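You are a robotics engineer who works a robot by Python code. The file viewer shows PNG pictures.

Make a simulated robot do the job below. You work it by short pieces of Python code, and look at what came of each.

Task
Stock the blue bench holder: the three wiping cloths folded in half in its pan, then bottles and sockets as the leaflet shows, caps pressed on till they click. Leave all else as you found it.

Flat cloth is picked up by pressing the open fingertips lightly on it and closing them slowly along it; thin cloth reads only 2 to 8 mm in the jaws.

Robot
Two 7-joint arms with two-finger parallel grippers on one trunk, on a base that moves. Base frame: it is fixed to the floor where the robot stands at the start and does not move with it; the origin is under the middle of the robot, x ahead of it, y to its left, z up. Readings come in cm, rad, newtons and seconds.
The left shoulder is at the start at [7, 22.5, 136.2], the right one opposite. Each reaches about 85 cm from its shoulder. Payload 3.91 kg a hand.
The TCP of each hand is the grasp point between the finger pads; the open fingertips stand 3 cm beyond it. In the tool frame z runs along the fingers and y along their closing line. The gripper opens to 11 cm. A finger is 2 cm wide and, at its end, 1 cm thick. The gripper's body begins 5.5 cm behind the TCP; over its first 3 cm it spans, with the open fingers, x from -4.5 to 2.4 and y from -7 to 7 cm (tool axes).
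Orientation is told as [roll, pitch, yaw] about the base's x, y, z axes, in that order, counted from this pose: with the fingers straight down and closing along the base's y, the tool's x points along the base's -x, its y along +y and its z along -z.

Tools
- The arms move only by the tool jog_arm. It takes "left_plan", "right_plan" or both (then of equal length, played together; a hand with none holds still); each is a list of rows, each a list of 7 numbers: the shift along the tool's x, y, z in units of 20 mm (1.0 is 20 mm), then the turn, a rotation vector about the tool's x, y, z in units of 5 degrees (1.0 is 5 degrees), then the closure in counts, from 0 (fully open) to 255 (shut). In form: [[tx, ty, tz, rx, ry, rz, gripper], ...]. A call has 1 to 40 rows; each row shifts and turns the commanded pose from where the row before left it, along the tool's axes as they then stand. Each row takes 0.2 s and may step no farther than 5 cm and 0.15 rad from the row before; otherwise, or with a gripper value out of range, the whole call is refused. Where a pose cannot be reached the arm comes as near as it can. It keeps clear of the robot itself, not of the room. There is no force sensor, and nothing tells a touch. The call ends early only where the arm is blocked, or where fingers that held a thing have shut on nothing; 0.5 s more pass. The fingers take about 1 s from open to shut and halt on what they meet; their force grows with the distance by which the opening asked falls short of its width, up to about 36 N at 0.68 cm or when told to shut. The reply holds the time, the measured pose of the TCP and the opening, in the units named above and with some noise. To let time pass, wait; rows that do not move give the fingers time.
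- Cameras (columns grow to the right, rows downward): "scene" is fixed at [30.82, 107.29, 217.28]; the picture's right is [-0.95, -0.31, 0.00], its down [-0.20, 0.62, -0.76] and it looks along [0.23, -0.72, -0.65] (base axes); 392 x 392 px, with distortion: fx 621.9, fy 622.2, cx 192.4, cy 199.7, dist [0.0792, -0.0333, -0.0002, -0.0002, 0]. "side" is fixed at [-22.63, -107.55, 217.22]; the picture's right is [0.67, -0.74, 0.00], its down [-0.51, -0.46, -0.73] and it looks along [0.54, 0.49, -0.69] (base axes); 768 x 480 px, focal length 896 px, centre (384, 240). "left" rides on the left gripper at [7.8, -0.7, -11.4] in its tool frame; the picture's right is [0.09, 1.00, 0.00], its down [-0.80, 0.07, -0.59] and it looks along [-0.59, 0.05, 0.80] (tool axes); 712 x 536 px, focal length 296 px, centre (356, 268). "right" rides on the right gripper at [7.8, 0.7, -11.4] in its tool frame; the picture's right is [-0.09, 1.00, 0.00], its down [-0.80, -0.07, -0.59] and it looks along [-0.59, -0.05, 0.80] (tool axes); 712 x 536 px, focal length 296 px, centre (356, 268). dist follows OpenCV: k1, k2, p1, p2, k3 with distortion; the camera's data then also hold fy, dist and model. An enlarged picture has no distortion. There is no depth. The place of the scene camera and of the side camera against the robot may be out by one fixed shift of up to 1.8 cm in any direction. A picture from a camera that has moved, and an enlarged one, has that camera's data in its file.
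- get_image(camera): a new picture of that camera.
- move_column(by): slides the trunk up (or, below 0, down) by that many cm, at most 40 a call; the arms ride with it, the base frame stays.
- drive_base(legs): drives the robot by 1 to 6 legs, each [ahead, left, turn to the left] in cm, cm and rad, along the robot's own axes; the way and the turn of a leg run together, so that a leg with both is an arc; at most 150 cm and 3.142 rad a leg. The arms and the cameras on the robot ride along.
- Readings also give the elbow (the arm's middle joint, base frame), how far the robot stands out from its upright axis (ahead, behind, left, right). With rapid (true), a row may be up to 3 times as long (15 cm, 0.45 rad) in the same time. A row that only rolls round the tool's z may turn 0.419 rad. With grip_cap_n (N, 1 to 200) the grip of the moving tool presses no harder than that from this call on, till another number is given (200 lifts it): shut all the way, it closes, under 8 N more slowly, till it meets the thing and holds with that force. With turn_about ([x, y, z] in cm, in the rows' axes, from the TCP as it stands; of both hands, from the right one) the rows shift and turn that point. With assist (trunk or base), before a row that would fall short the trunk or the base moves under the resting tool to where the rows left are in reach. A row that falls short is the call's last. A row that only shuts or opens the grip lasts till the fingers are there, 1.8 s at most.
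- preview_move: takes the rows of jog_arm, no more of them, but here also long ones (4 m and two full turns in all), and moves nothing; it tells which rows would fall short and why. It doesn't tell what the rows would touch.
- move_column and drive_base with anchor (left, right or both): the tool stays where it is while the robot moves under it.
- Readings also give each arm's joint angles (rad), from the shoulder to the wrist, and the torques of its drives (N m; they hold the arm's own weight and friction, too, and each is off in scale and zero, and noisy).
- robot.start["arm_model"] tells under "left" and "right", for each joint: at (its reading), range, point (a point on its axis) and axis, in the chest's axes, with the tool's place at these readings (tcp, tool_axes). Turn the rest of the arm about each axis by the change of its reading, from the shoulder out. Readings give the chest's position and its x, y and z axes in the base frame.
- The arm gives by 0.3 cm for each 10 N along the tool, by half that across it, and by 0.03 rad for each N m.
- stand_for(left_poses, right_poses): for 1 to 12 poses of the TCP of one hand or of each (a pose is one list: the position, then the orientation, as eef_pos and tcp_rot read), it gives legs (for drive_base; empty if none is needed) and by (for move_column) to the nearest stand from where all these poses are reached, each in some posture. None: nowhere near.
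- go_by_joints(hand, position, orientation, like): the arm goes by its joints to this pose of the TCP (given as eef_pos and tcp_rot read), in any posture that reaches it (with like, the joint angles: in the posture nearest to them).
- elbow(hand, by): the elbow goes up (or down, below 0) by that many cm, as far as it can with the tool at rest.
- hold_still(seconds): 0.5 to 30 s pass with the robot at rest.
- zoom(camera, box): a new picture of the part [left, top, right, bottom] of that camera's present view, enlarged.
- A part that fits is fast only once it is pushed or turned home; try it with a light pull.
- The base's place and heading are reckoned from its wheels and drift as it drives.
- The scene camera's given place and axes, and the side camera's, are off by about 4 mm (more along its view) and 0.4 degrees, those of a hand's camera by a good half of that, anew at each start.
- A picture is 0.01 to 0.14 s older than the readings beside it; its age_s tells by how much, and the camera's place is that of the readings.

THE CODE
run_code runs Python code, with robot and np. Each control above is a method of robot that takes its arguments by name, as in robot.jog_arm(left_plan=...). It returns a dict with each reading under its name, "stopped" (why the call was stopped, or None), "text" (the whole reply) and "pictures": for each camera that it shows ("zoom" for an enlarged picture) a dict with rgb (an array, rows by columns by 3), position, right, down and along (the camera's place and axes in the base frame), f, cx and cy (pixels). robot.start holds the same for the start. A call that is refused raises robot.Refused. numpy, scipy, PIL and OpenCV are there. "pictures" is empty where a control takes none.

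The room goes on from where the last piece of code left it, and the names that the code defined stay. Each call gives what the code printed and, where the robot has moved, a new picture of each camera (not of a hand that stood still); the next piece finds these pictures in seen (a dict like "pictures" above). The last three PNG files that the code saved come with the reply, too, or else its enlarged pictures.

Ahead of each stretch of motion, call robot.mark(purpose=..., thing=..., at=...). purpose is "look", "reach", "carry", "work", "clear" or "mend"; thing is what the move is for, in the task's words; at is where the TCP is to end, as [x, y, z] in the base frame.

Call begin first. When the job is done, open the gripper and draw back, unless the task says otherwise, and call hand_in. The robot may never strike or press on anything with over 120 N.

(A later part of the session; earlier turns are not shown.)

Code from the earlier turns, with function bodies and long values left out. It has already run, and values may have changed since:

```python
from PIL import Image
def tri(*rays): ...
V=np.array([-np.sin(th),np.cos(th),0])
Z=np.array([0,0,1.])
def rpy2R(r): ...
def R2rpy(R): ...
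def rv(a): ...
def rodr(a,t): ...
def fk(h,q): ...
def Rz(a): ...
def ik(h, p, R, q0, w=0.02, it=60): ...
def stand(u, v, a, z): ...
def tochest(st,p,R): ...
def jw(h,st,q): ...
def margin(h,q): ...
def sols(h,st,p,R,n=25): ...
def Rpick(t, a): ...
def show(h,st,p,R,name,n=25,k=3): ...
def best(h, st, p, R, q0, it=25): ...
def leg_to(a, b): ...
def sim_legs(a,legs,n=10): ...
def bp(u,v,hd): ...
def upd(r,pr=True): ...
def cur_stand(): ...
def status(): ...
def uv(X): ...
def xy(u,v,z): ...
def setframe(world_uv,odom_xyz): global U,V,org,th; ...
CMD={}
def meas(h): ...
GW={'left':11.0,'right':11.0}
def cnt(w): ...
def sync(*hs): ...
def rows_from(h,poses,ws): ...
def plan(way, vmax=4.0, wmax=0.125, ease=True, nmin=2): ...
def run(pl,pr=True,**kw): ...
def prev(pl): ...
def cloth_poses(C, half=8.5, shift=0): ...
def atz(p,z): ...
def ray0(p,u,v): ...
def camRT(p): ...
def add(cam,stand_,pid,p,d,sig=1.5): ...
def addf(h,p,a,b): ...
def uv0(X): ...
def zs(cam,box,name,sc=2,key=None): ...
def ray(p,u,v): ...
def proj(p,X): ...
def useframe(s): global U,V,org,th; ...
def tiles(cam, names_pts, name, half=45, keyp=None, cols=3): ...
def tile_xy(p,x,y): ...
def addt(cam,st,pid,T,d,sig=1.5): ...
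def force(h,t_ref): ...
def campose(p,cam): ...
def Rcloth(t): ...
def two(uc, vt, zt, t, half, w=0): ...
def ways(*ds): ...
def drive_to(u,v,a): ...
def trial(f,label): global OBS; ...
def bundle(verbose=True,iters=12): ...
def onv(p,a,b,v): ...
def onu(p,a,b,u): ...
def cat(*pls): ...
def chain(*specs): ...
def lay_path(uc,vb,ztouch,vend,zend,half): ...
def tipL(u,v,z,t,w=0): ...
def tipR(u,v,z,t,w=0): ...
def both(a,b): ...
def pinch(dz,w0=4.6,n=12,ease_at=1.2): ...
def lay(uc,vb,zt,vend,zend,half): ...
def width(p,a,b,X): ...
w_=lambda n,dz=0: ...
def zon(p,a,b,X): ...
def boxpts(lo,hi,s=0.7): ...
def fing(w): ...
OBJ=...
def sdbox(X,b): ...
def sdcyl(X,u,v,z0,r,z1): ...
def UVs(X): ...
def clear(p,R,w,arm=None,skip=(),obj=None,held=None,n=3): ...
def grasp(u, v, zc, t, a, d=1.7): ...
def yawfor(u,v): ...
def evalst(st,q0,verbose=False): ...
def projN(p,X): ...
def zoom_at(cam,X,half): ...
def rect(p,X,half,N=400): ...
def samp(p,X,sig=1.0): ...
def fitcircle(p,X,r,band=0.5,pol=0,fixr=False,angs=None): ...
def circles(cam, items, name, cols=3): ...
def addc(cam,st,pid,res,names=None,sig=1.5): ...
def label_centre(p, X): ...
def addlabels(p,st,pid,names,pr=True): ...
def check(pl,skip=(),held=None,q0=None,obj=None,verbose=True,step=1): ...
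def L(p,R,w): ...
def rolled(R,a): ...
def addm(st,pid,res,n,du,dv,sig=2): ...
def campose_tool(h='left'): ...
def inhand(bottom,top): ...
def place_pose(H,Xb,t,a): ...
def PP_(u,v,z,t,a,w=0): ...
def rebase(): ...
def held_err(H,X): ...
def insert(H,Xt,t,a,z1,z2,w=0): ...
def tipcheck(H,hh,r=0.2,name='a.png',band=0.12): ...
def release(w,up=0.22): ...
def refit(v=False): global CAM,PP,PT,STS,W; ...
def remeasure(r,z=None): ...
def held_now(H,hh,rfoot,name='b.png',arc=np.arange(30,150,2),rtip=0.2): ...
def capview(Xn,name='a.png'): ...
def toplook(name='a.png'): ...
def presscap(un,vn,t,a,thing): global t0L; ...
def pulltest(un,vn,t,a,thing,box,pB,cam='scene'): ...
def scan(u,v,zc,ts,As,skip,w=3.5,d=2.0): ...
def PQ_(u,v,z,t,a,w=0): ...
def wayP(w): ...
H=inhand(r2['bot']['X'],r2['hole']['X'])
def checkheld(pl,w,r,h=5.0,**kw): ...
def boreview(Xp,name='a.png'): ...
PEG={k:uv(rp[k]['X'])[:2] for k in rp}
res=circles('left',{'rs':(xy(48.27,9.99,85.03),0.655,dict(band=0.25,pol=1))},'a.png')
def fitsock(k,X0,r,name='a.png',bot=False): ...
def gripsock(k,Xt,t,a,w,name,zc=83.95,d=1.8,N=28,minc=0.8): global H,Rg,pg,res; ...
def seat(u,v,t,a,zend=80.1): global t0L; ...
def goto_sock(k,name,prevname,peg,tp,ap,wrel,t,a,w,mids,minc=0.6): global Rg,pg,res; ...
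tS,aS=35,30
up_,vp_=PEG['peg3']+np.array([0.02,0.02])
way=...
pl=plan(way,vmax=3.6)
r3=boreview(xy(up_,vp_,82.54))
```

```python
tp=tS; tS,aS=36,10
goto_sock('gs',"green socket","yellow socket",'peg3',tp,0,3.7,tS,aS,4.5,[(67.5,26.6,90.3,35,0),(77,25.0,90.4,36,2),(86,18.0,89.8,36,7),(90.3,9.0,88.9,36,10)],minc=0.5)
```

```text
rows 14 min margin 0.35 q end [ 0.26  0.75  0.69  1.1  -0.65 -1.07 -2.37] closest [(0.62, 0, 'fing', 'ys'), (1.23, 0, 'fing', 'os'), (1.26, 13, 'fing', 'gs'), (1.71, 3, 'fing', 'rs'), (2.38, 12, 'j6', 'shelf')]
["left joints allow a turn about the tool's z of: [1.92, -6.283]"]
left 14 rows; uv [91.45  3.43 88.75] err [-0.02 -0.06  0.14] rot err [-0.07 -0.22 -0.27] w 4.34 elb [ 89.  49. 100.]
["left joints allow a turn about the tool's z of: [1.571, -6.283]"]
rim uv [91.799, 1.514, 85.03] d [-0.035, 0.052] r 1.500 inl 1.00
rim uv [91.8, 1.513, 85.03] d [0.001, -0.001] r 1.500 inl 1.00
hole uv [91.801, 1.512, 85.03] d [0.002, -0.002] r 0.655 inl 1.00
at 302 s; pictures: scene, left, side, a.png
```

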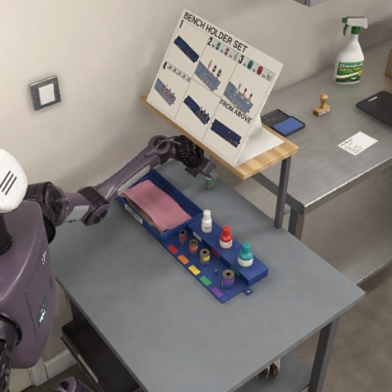

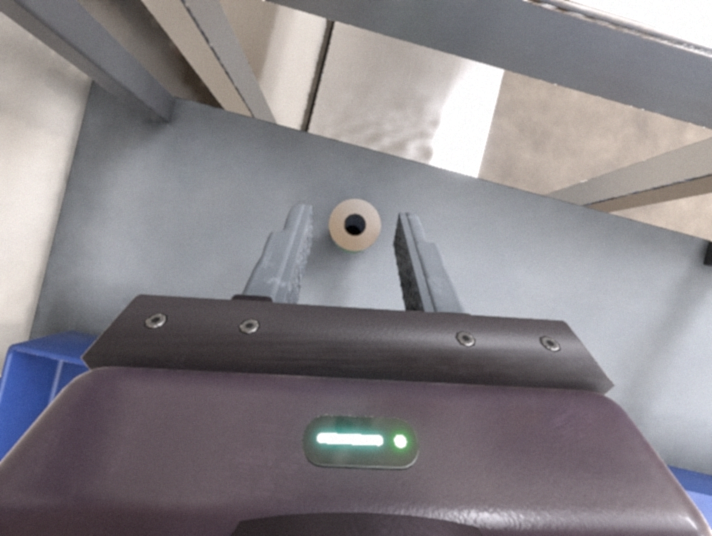

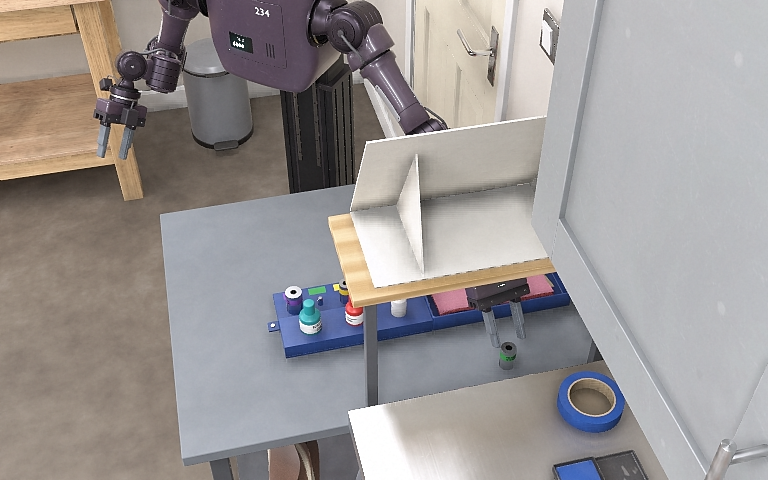

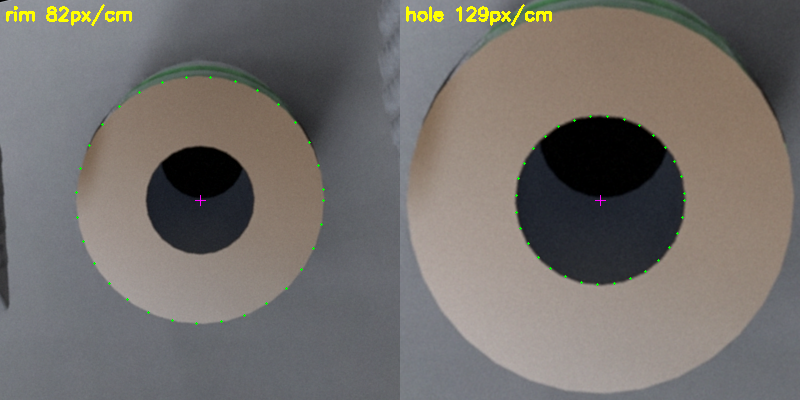

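```python
OBJ['gs'][3]=1.5
gripsock('gs',res['hole']['X'],tS,aS,4.5,"green socket",zc=84.2,d=1.95,minc=1.0)
```

```text
rows 5 min margin 0.65 q end [ 0.26  0.78  0.61  1.01 -0.61 -0.97 -2.35] closest [(2.71, 0, 'j6', 'shelf'), (3.76, 0, 'j5', 'shelf'), (4.31, 0, 'j6', 'leaflet'), (4.76, 0, 'fore', 'shelf'), (5.52, 4, 'fing', 'steel')]
left 5 rows; uv [91.48  2.58 85.79] err [-0.12 -0.06  0.01] rot err [-0.16  0.17  0.18] w 4.34 elb [ 89.  49. 100.]
["left joints allow a turn about the tool's z of: [1.571, -6.283]"]
left 1 rows; uv [91.45  2.61 85.83] err [-0.15 -0.03  0.05] rot err [ 0.03 -0.11  0.32] w 2.91 elb [ 89.  49. 100.]
["left joints allow a turn about the tool's z of: [1.571, -6.283]"]
rim uv [91.75, 1.48, 85.03] d [-0.052, -0.032] r 1.501 inl 0.92
rim uv [91.752, 1.479, 85.03] d [0.002, -0.0] r 1.500 inl 1.00
hole uv [91.75, 1.476, 85.03] d [0.0, -0.003] r 0.655 inl 1.00
bot uv [91.751, 1.468, 80.0] d [0.002, -0.012] r 0.655 inl 1.00
(array([-2.45, -0.03,  5.4 ]), array([ 0.59, -0.  , -0.81]))
at 306 s; pictures: scene, left, side, a.png
```

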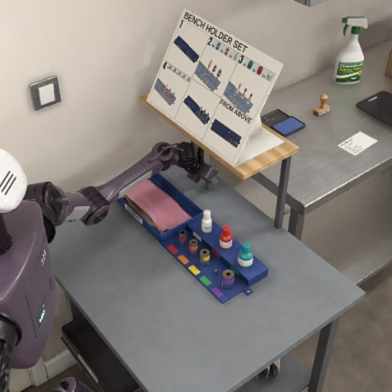

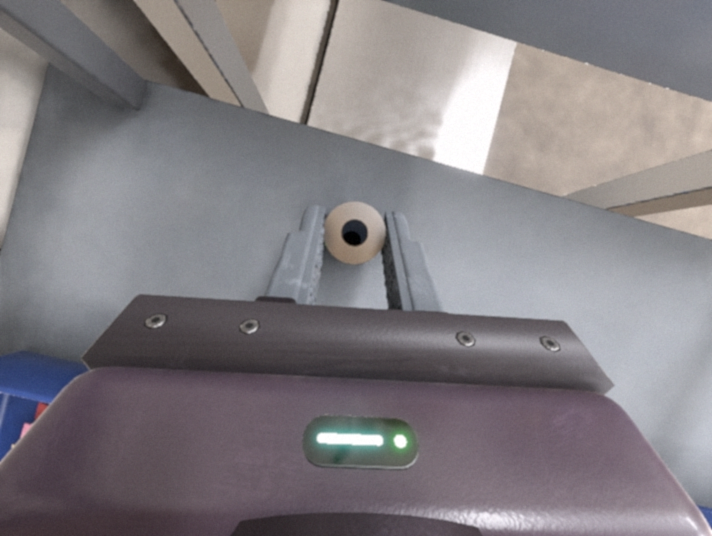

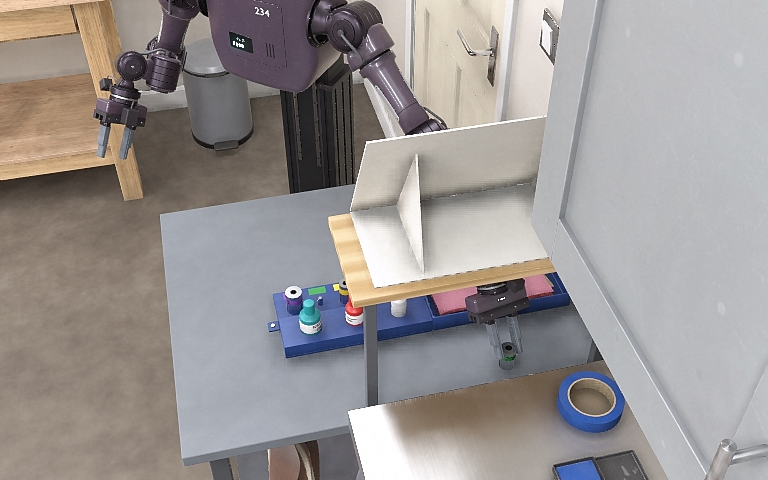

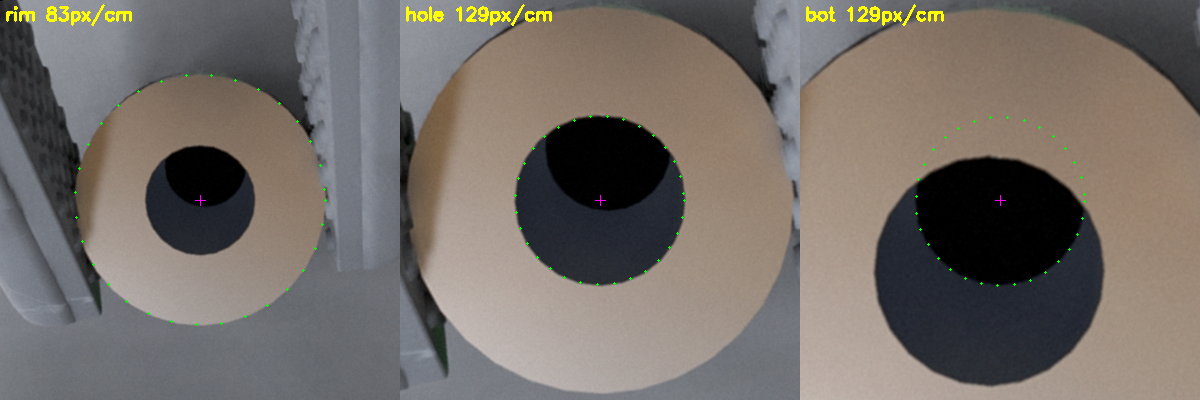

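```python
OBJ.pop('gs',None); rebase()
up_,vp_=PEG['peg4']+np.array([-0.03,-0.03])
way=ways(PP_(91.7,1.8,81.3,tS,aS),PQ_(90.8,5.8,83.8,40,10),PQ_(89,11.0,85.5,41,8),PQ_(86,18,86.1,38,5),PP_(79.5,24.3,87.2,tS,2),PP_(70,25.6,87.4,tS,0),PP_(61.2,25.5,86.8,tS,0),PP_(up_+0.1,vp_,84.6,tS,0),PP_(up_,vp_,83.1,tS,0))
pl=plan(way,vmax=3.6)
assert checkheld(pl,3.0,1.5,skip=('table',))>0.9
robot.mark(purpose="carry",thing="green socket to its peg",at=place_pose(H,xy(up_,vp_,80.6),tS,0)[0].tolist())
run(pl)
print(held_err(H,xy(up_,vp_,83.1)))
r3=boreview(xy(*PEG['peg4'],82.54))
print(clear(*place_pose(H,xy(*PEG['peg4'],80.6),tS,0),3.8,n=4))
```

```text
rows 17 min margin 0.19 q end [ 0.1   0.32  0.21  1.97 -1.03 -1.61 -1.56] closest [(1.04, 16, 'fing', 'ps'), (1.44, 13, 'held', 'ys'), (1.53, 16, 'fing', 'ys'), (1.64, 9, 'held', 'rs'), (1.77, 11, 'held', 'os')]
left 17 rows; uv [59.41 26.82 88.94] err [0.09 0.14 0.03] rot err [ 0.01 -0.02 -0.17] w 2.91 elb [81. 59. 91.]
["left joints allow a turn about the tool's z of: [1.745, -6.283]"]
(array([0.12, 0.15, 0.01]), array([-0.02,  0.02]))
hole uv [59.478, 25.65, 88.137] d [0.002, -0.01] r 0.655 inl 1.00
bot uv [59.544, 25.663, 83.107] d [0.066, 0.005] r 0.655 inl 1.00
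peg uv [59.402, 25.559, 82.54] d [0.015, 0.021] r 0.360 inl 1.00
[(0.4, 'fing', 'ps'), (0.81, 'fing', 'ys'), (2.89, 'fing', 'plate'), (3.26, 'fing', 'block')]
at 310 s; pictures: scene, left, side, a.png
```

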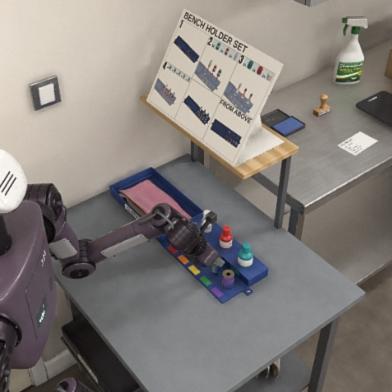

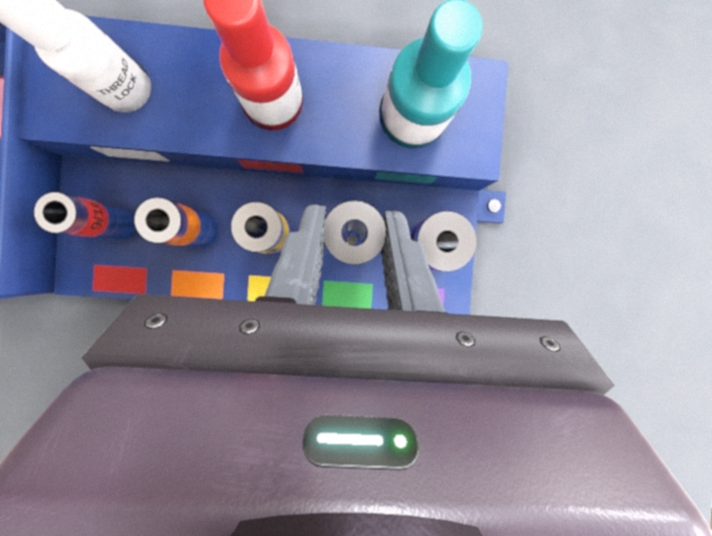

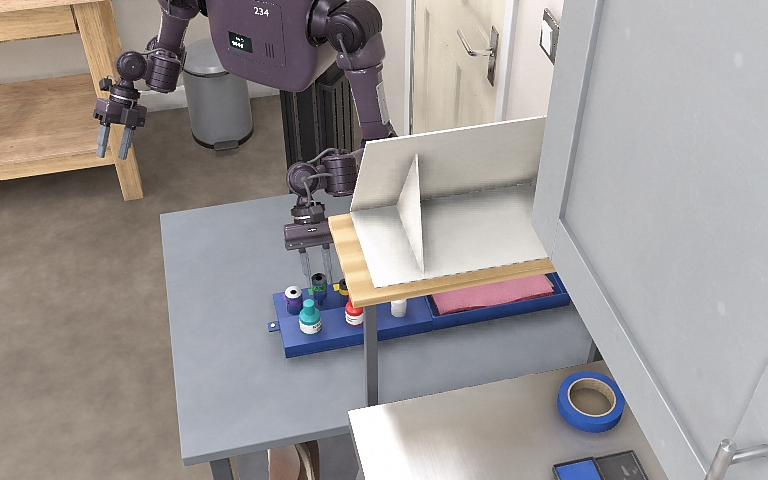

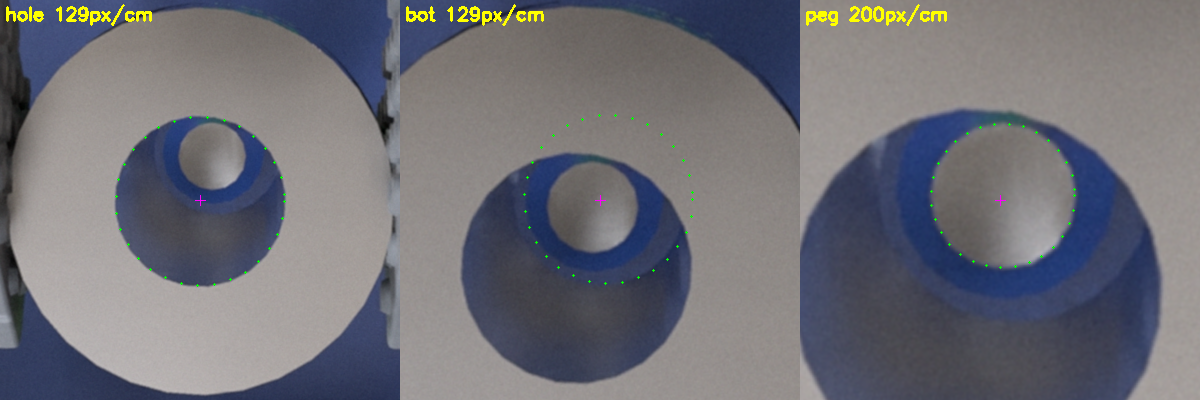

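```python
PEG['peg4']=uv(r3['peg']['X'])[:2]
seat(*PEG['peg4'],tS,0)
r4=boreview(xy(*PEG['peg4'],82.54))
OBJ['gs']=[*PEG['peg4'],80.6,1.5,85.65]
```

```text
left 7 rows; uv [59.35 26.7  86.42] err [-0.02 -0.03  0.51] rot err [-0.37  0.45 -0.07] w 2.91 elb [85. 57. 93.]
["left joints allow a turn about the tool's z of: [2.094, -6.283]"]
(array([ 0.02, -0.09,  0.02]), array([0.13, 0.58])) [-5.39 -2.64 13.91]
hole uv [59.437, 25.513, 85.646] d [0.001, -0.01] r 0.655 inl 1.00
bot uv [59.347, 25.5, 80.616] d [-0.078, 0.028] r 0.655 inl 1.00
peg uv [59.39, 25.586, 82.54] d [-0.012, 0.027] r 0.360 inl 1.00
at 312 s; pictures: scene, left, side, a.png
```

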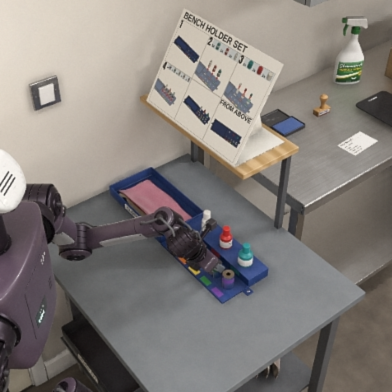

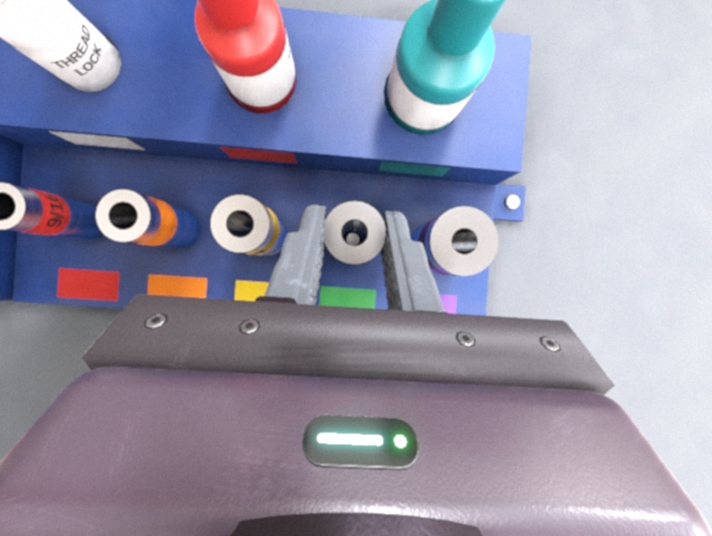

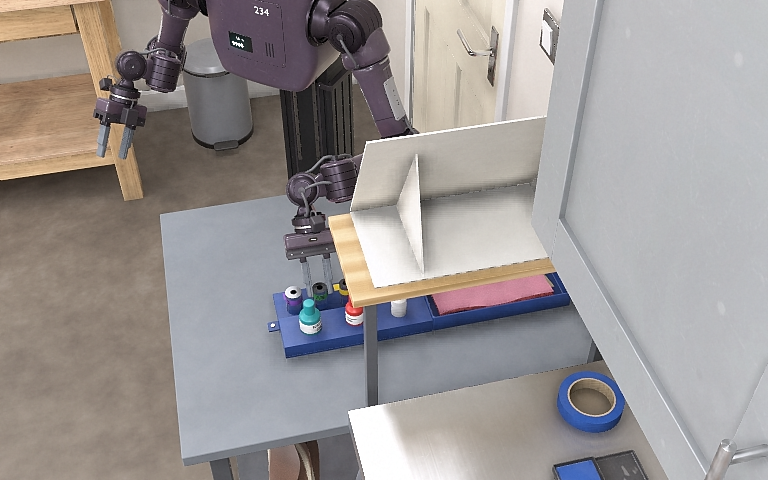

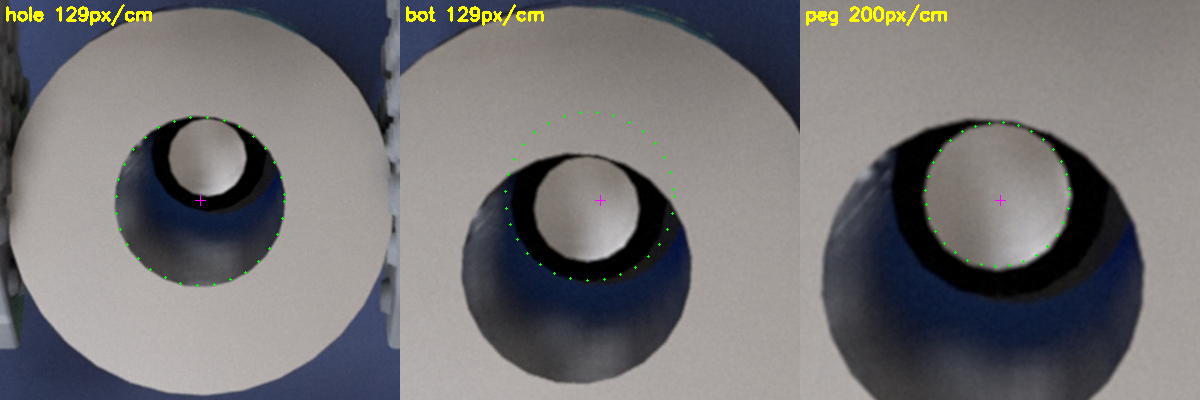

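```python
pA0,RA0=place_pose(H,xy(*PEG['peg4'],80.62),tS,0)
sv=(CMD['left'],GW['left']); CMD['left']=(pA0,RA0); GW['left']=3.8
pe=xy(55,42,94)
way=ways(L(pA0+2.6*Z+0.6*V,RA0,3.8),L(xy(58.5,32,92),Rpick(42,-3),5.0),L(pe,Rpick(52,-8),8.0))
pl=plan(way,vmax=3.2); c=check(pl); r=robot.preview_move(left_plan=rows_from('left',*pl['left'])); print(r['text'][:300])
CMD['left'],GW['left']=sv
assert c>0.3 and 'every row' in r['text']
robot.mark(purpose="clear",thing="green socket",at=pe.tolist())
run({'left':([(pA0-0.05*Z,RA0),(pA0-0.05*Z,RA0)],[0,3.8])},pr=False)
run(plan(way,vmax=3.2))
zs('scene',[100,160,280,320],'a.png',3); zs('side',[260,250,600,380],'b.png',2);
```

```text
rows 8 min margin 0.11 q end [-0.01  0.53 -0.28  2.4  -1.09 -1.86 -1.09] closest [(0.54, 0, 'fing', 'gs'), (0.67, 0, 'fing', 'ps'), (1.04, 0, 'fing', 'ys'), (4.21, 0, 'fing', 'block'), (4.74, 2, 'elb', 'table')]
every row is in reach
["left joints allow a turn about the tool's z of: [1.92, -6.283]"]
left 8 rows; uv [55.01 42.   94.01] err [ 0.01 -0.    0.01] rot err [ 0.1   0.24 -0.17] w 7.81 elb [87. 59. 92.]
["left joints allow a turn about the tool's z of: [1.92, -0.524]"]
at 315 s; pictures: scene, left, side, a.png, b.png
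```

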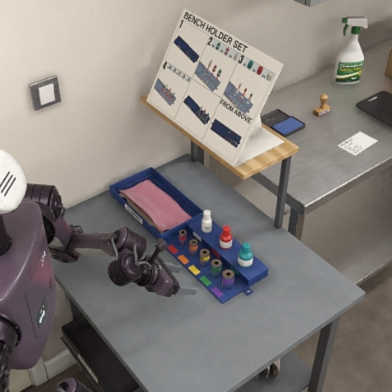

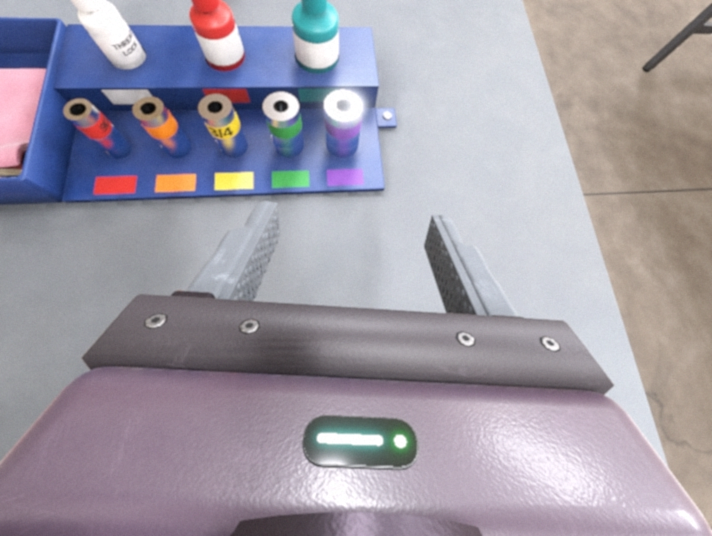

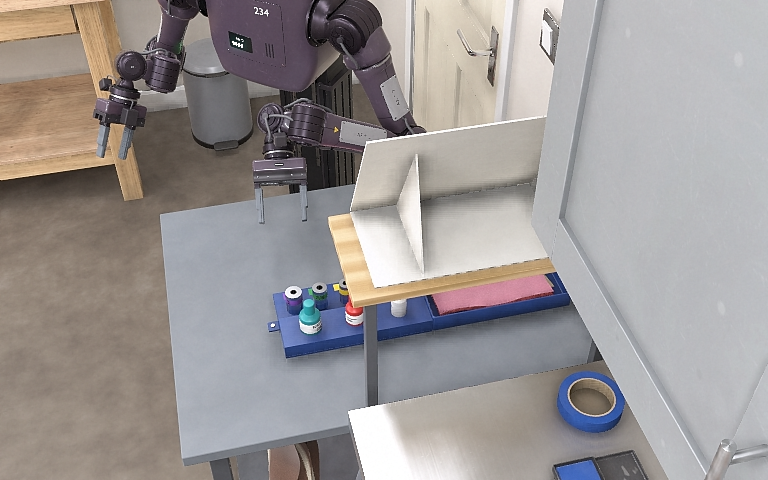

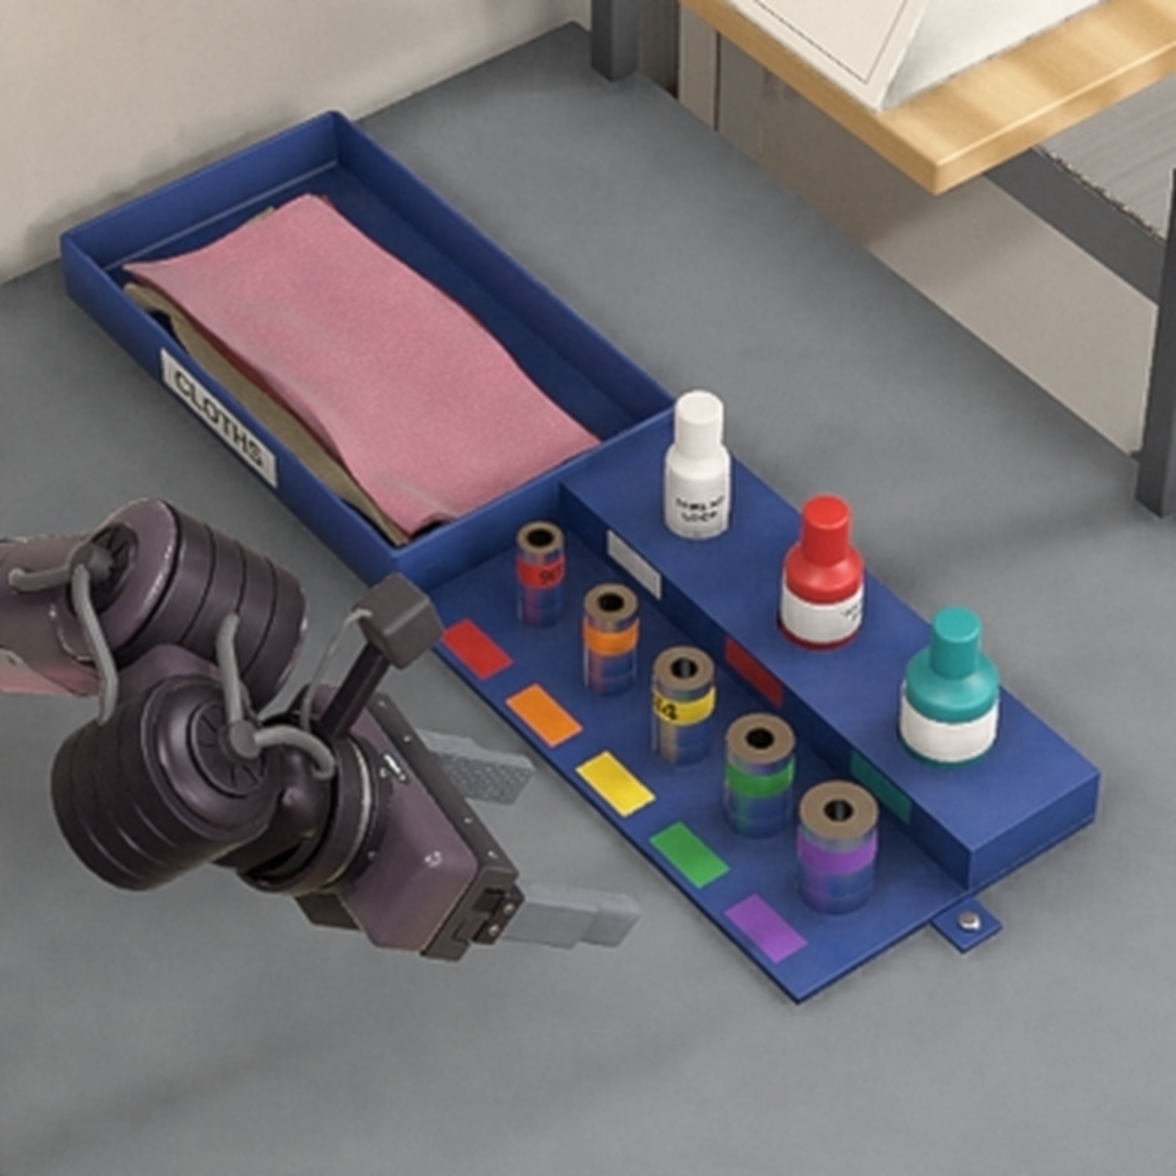

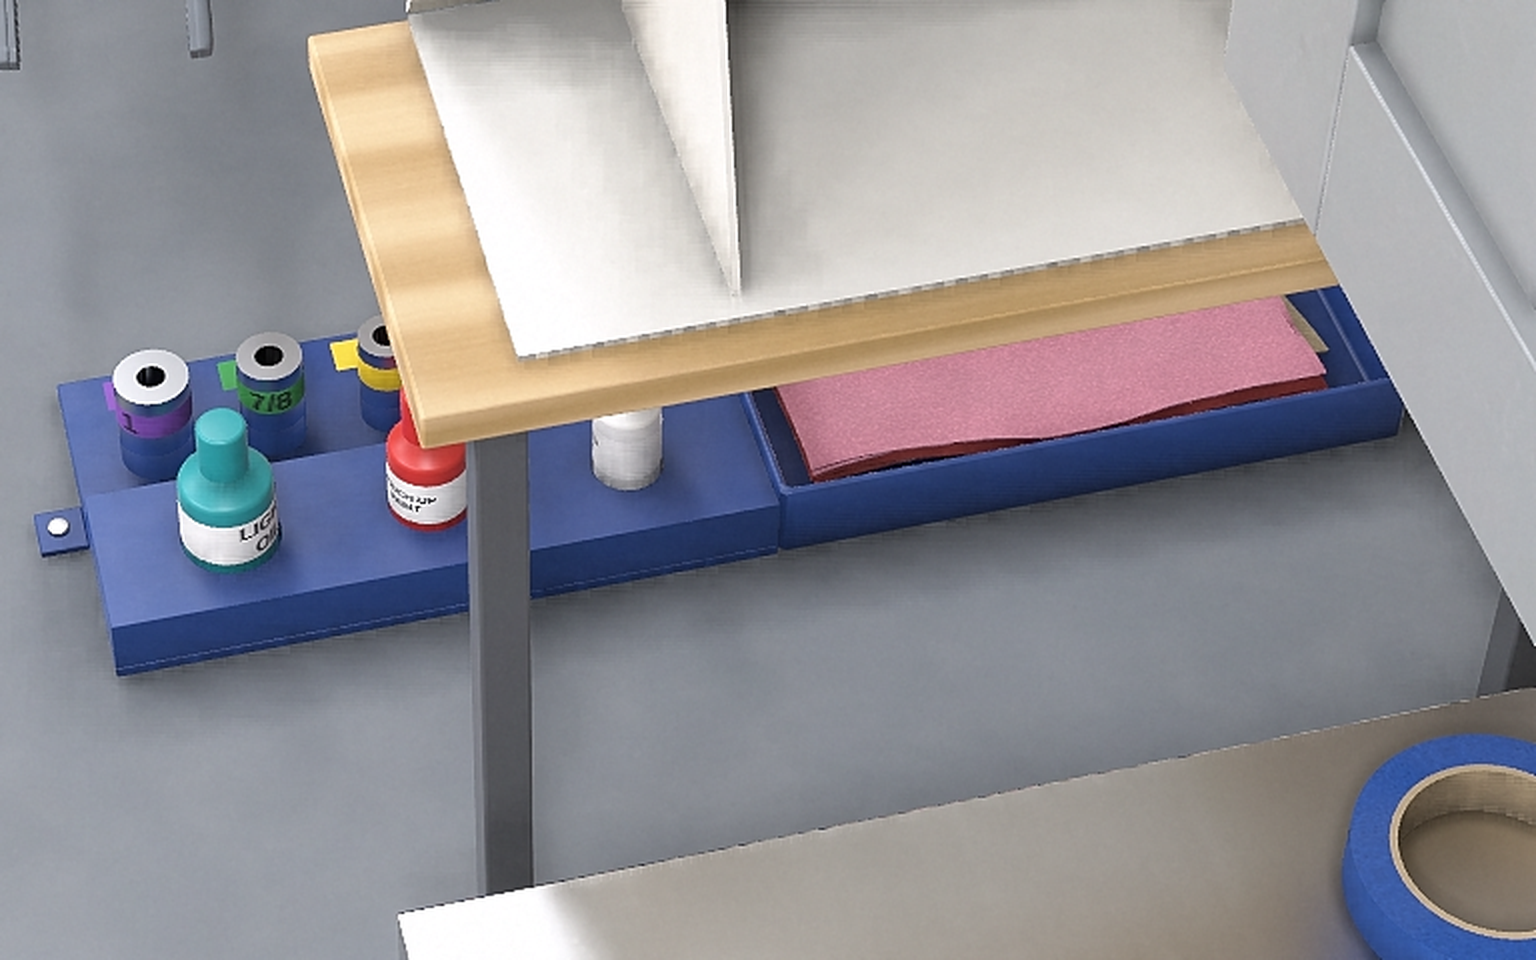

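```python
rr=circles('left',{k:(xy(*OBJ[k][:2],85.63),0.655,dict(band=0.2,pol=1,fixr=True)) for k in ('rs','os','ys','gs','ps')},'c.png',cols=5)
a0=robot.start['pictures']['scene']['rgb']; a1=robot.get_image(camera='scene')['pictures']['scene']['rgb']
Image.fromarray(np.hstack([a0,a1])).resize((1568,784),Image.LANCZOS).save('a.png')
b0=robot.start['pictures']['side']['rgb']; b1=robot.get_image(camera='side')['pictures']['side']['rgb']
Image.fromarray(np.hstack([b0,b1])).save('b.png')
status()
```

```text
rs uv [75.587, 25.497, 85.63] d [0.027, -0.024] r 0.655 inl 1.00
os uv [70.206, 25.517, 85.63] d [-0.025, -0.014] r 0.655 inl 1.00
ys uv [64.869, 25.488, 85.63] d [0.038, -0.03] r 0.655 inl 1.00
gs uv [59.416, 25.509, 85.63] d [0.014, -0.049] r 0.655 inl 1.00
ps uv [54.013, 25.523, 85.63] d [0.043, -0.057] r 0.655 inl 1.00
t 314.9 base uv [64.63 88.47] hd -131.1 chest z 119.25
left uv [55.01 42.   94.01] rpy [0.007, 0.909, 0.867] w 7.81 elb [87. 59. 92.] q [-0.04  0.48 -0.23  2.42 -1.18 -1.86 -1.06]
right uv [20.75 76.05 91.89] rpy [-0.59, -0.143, -1.505] w 5.01 elb [ 35. 110.  93.] q [-0.22  0.51 -0.4   2.51  1.41 -1.59 -2.08]
at 315 s; pictures: c.png, a.png, b.png
```

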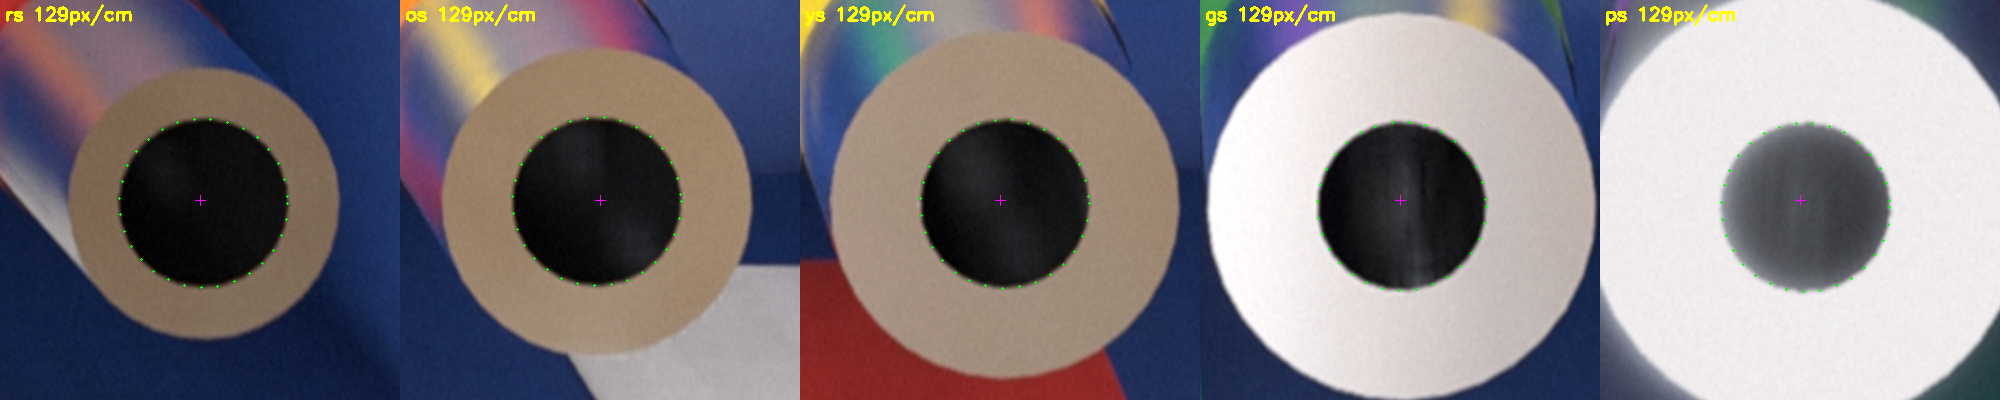

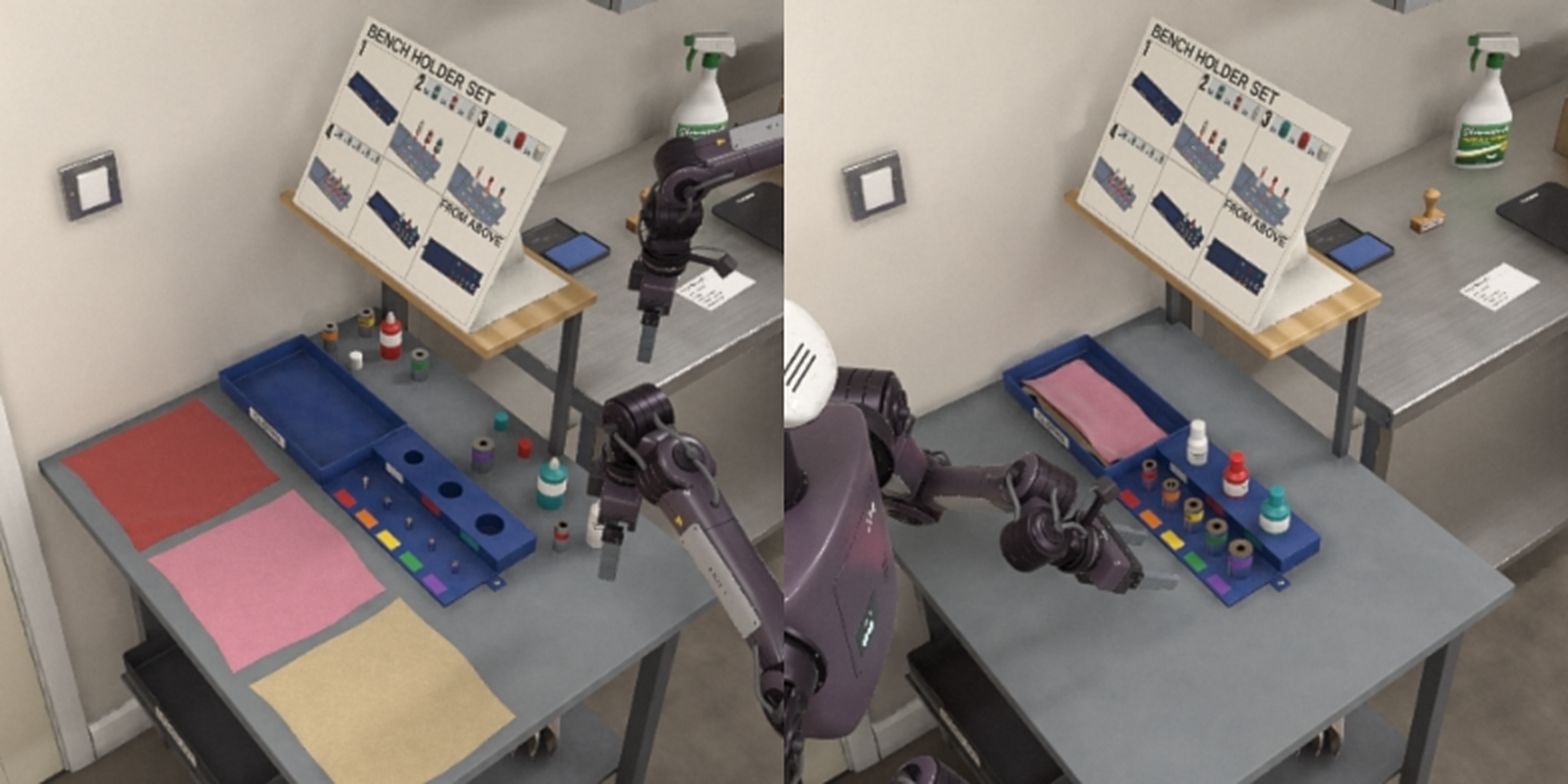

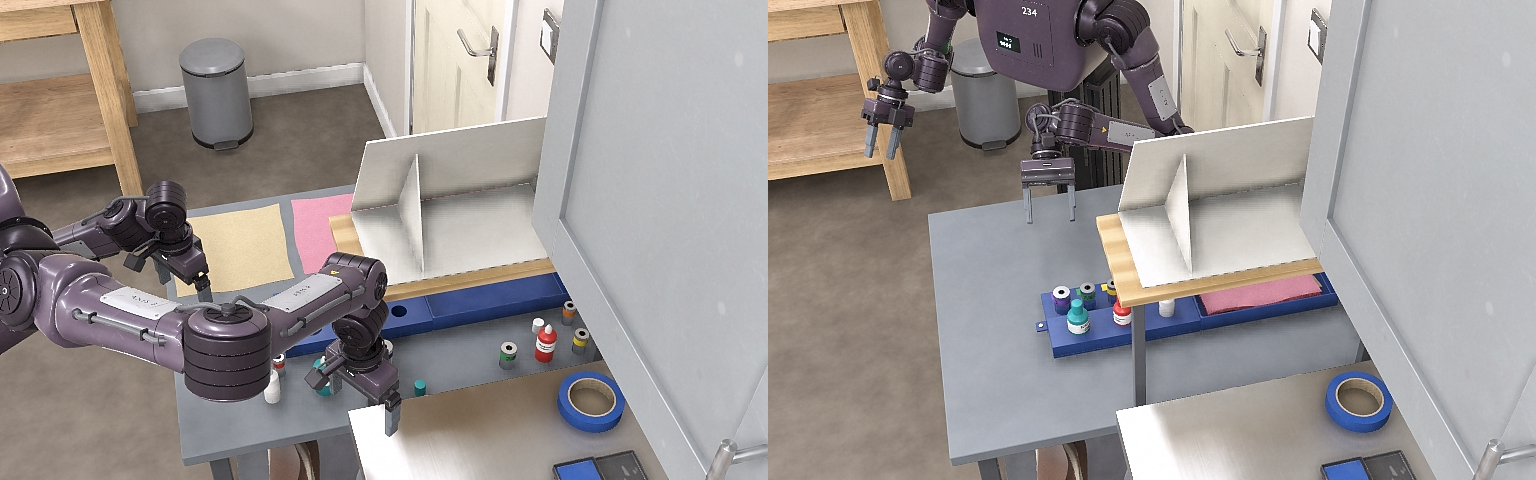

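Request:
hand_in()

```text
Handed in.
```

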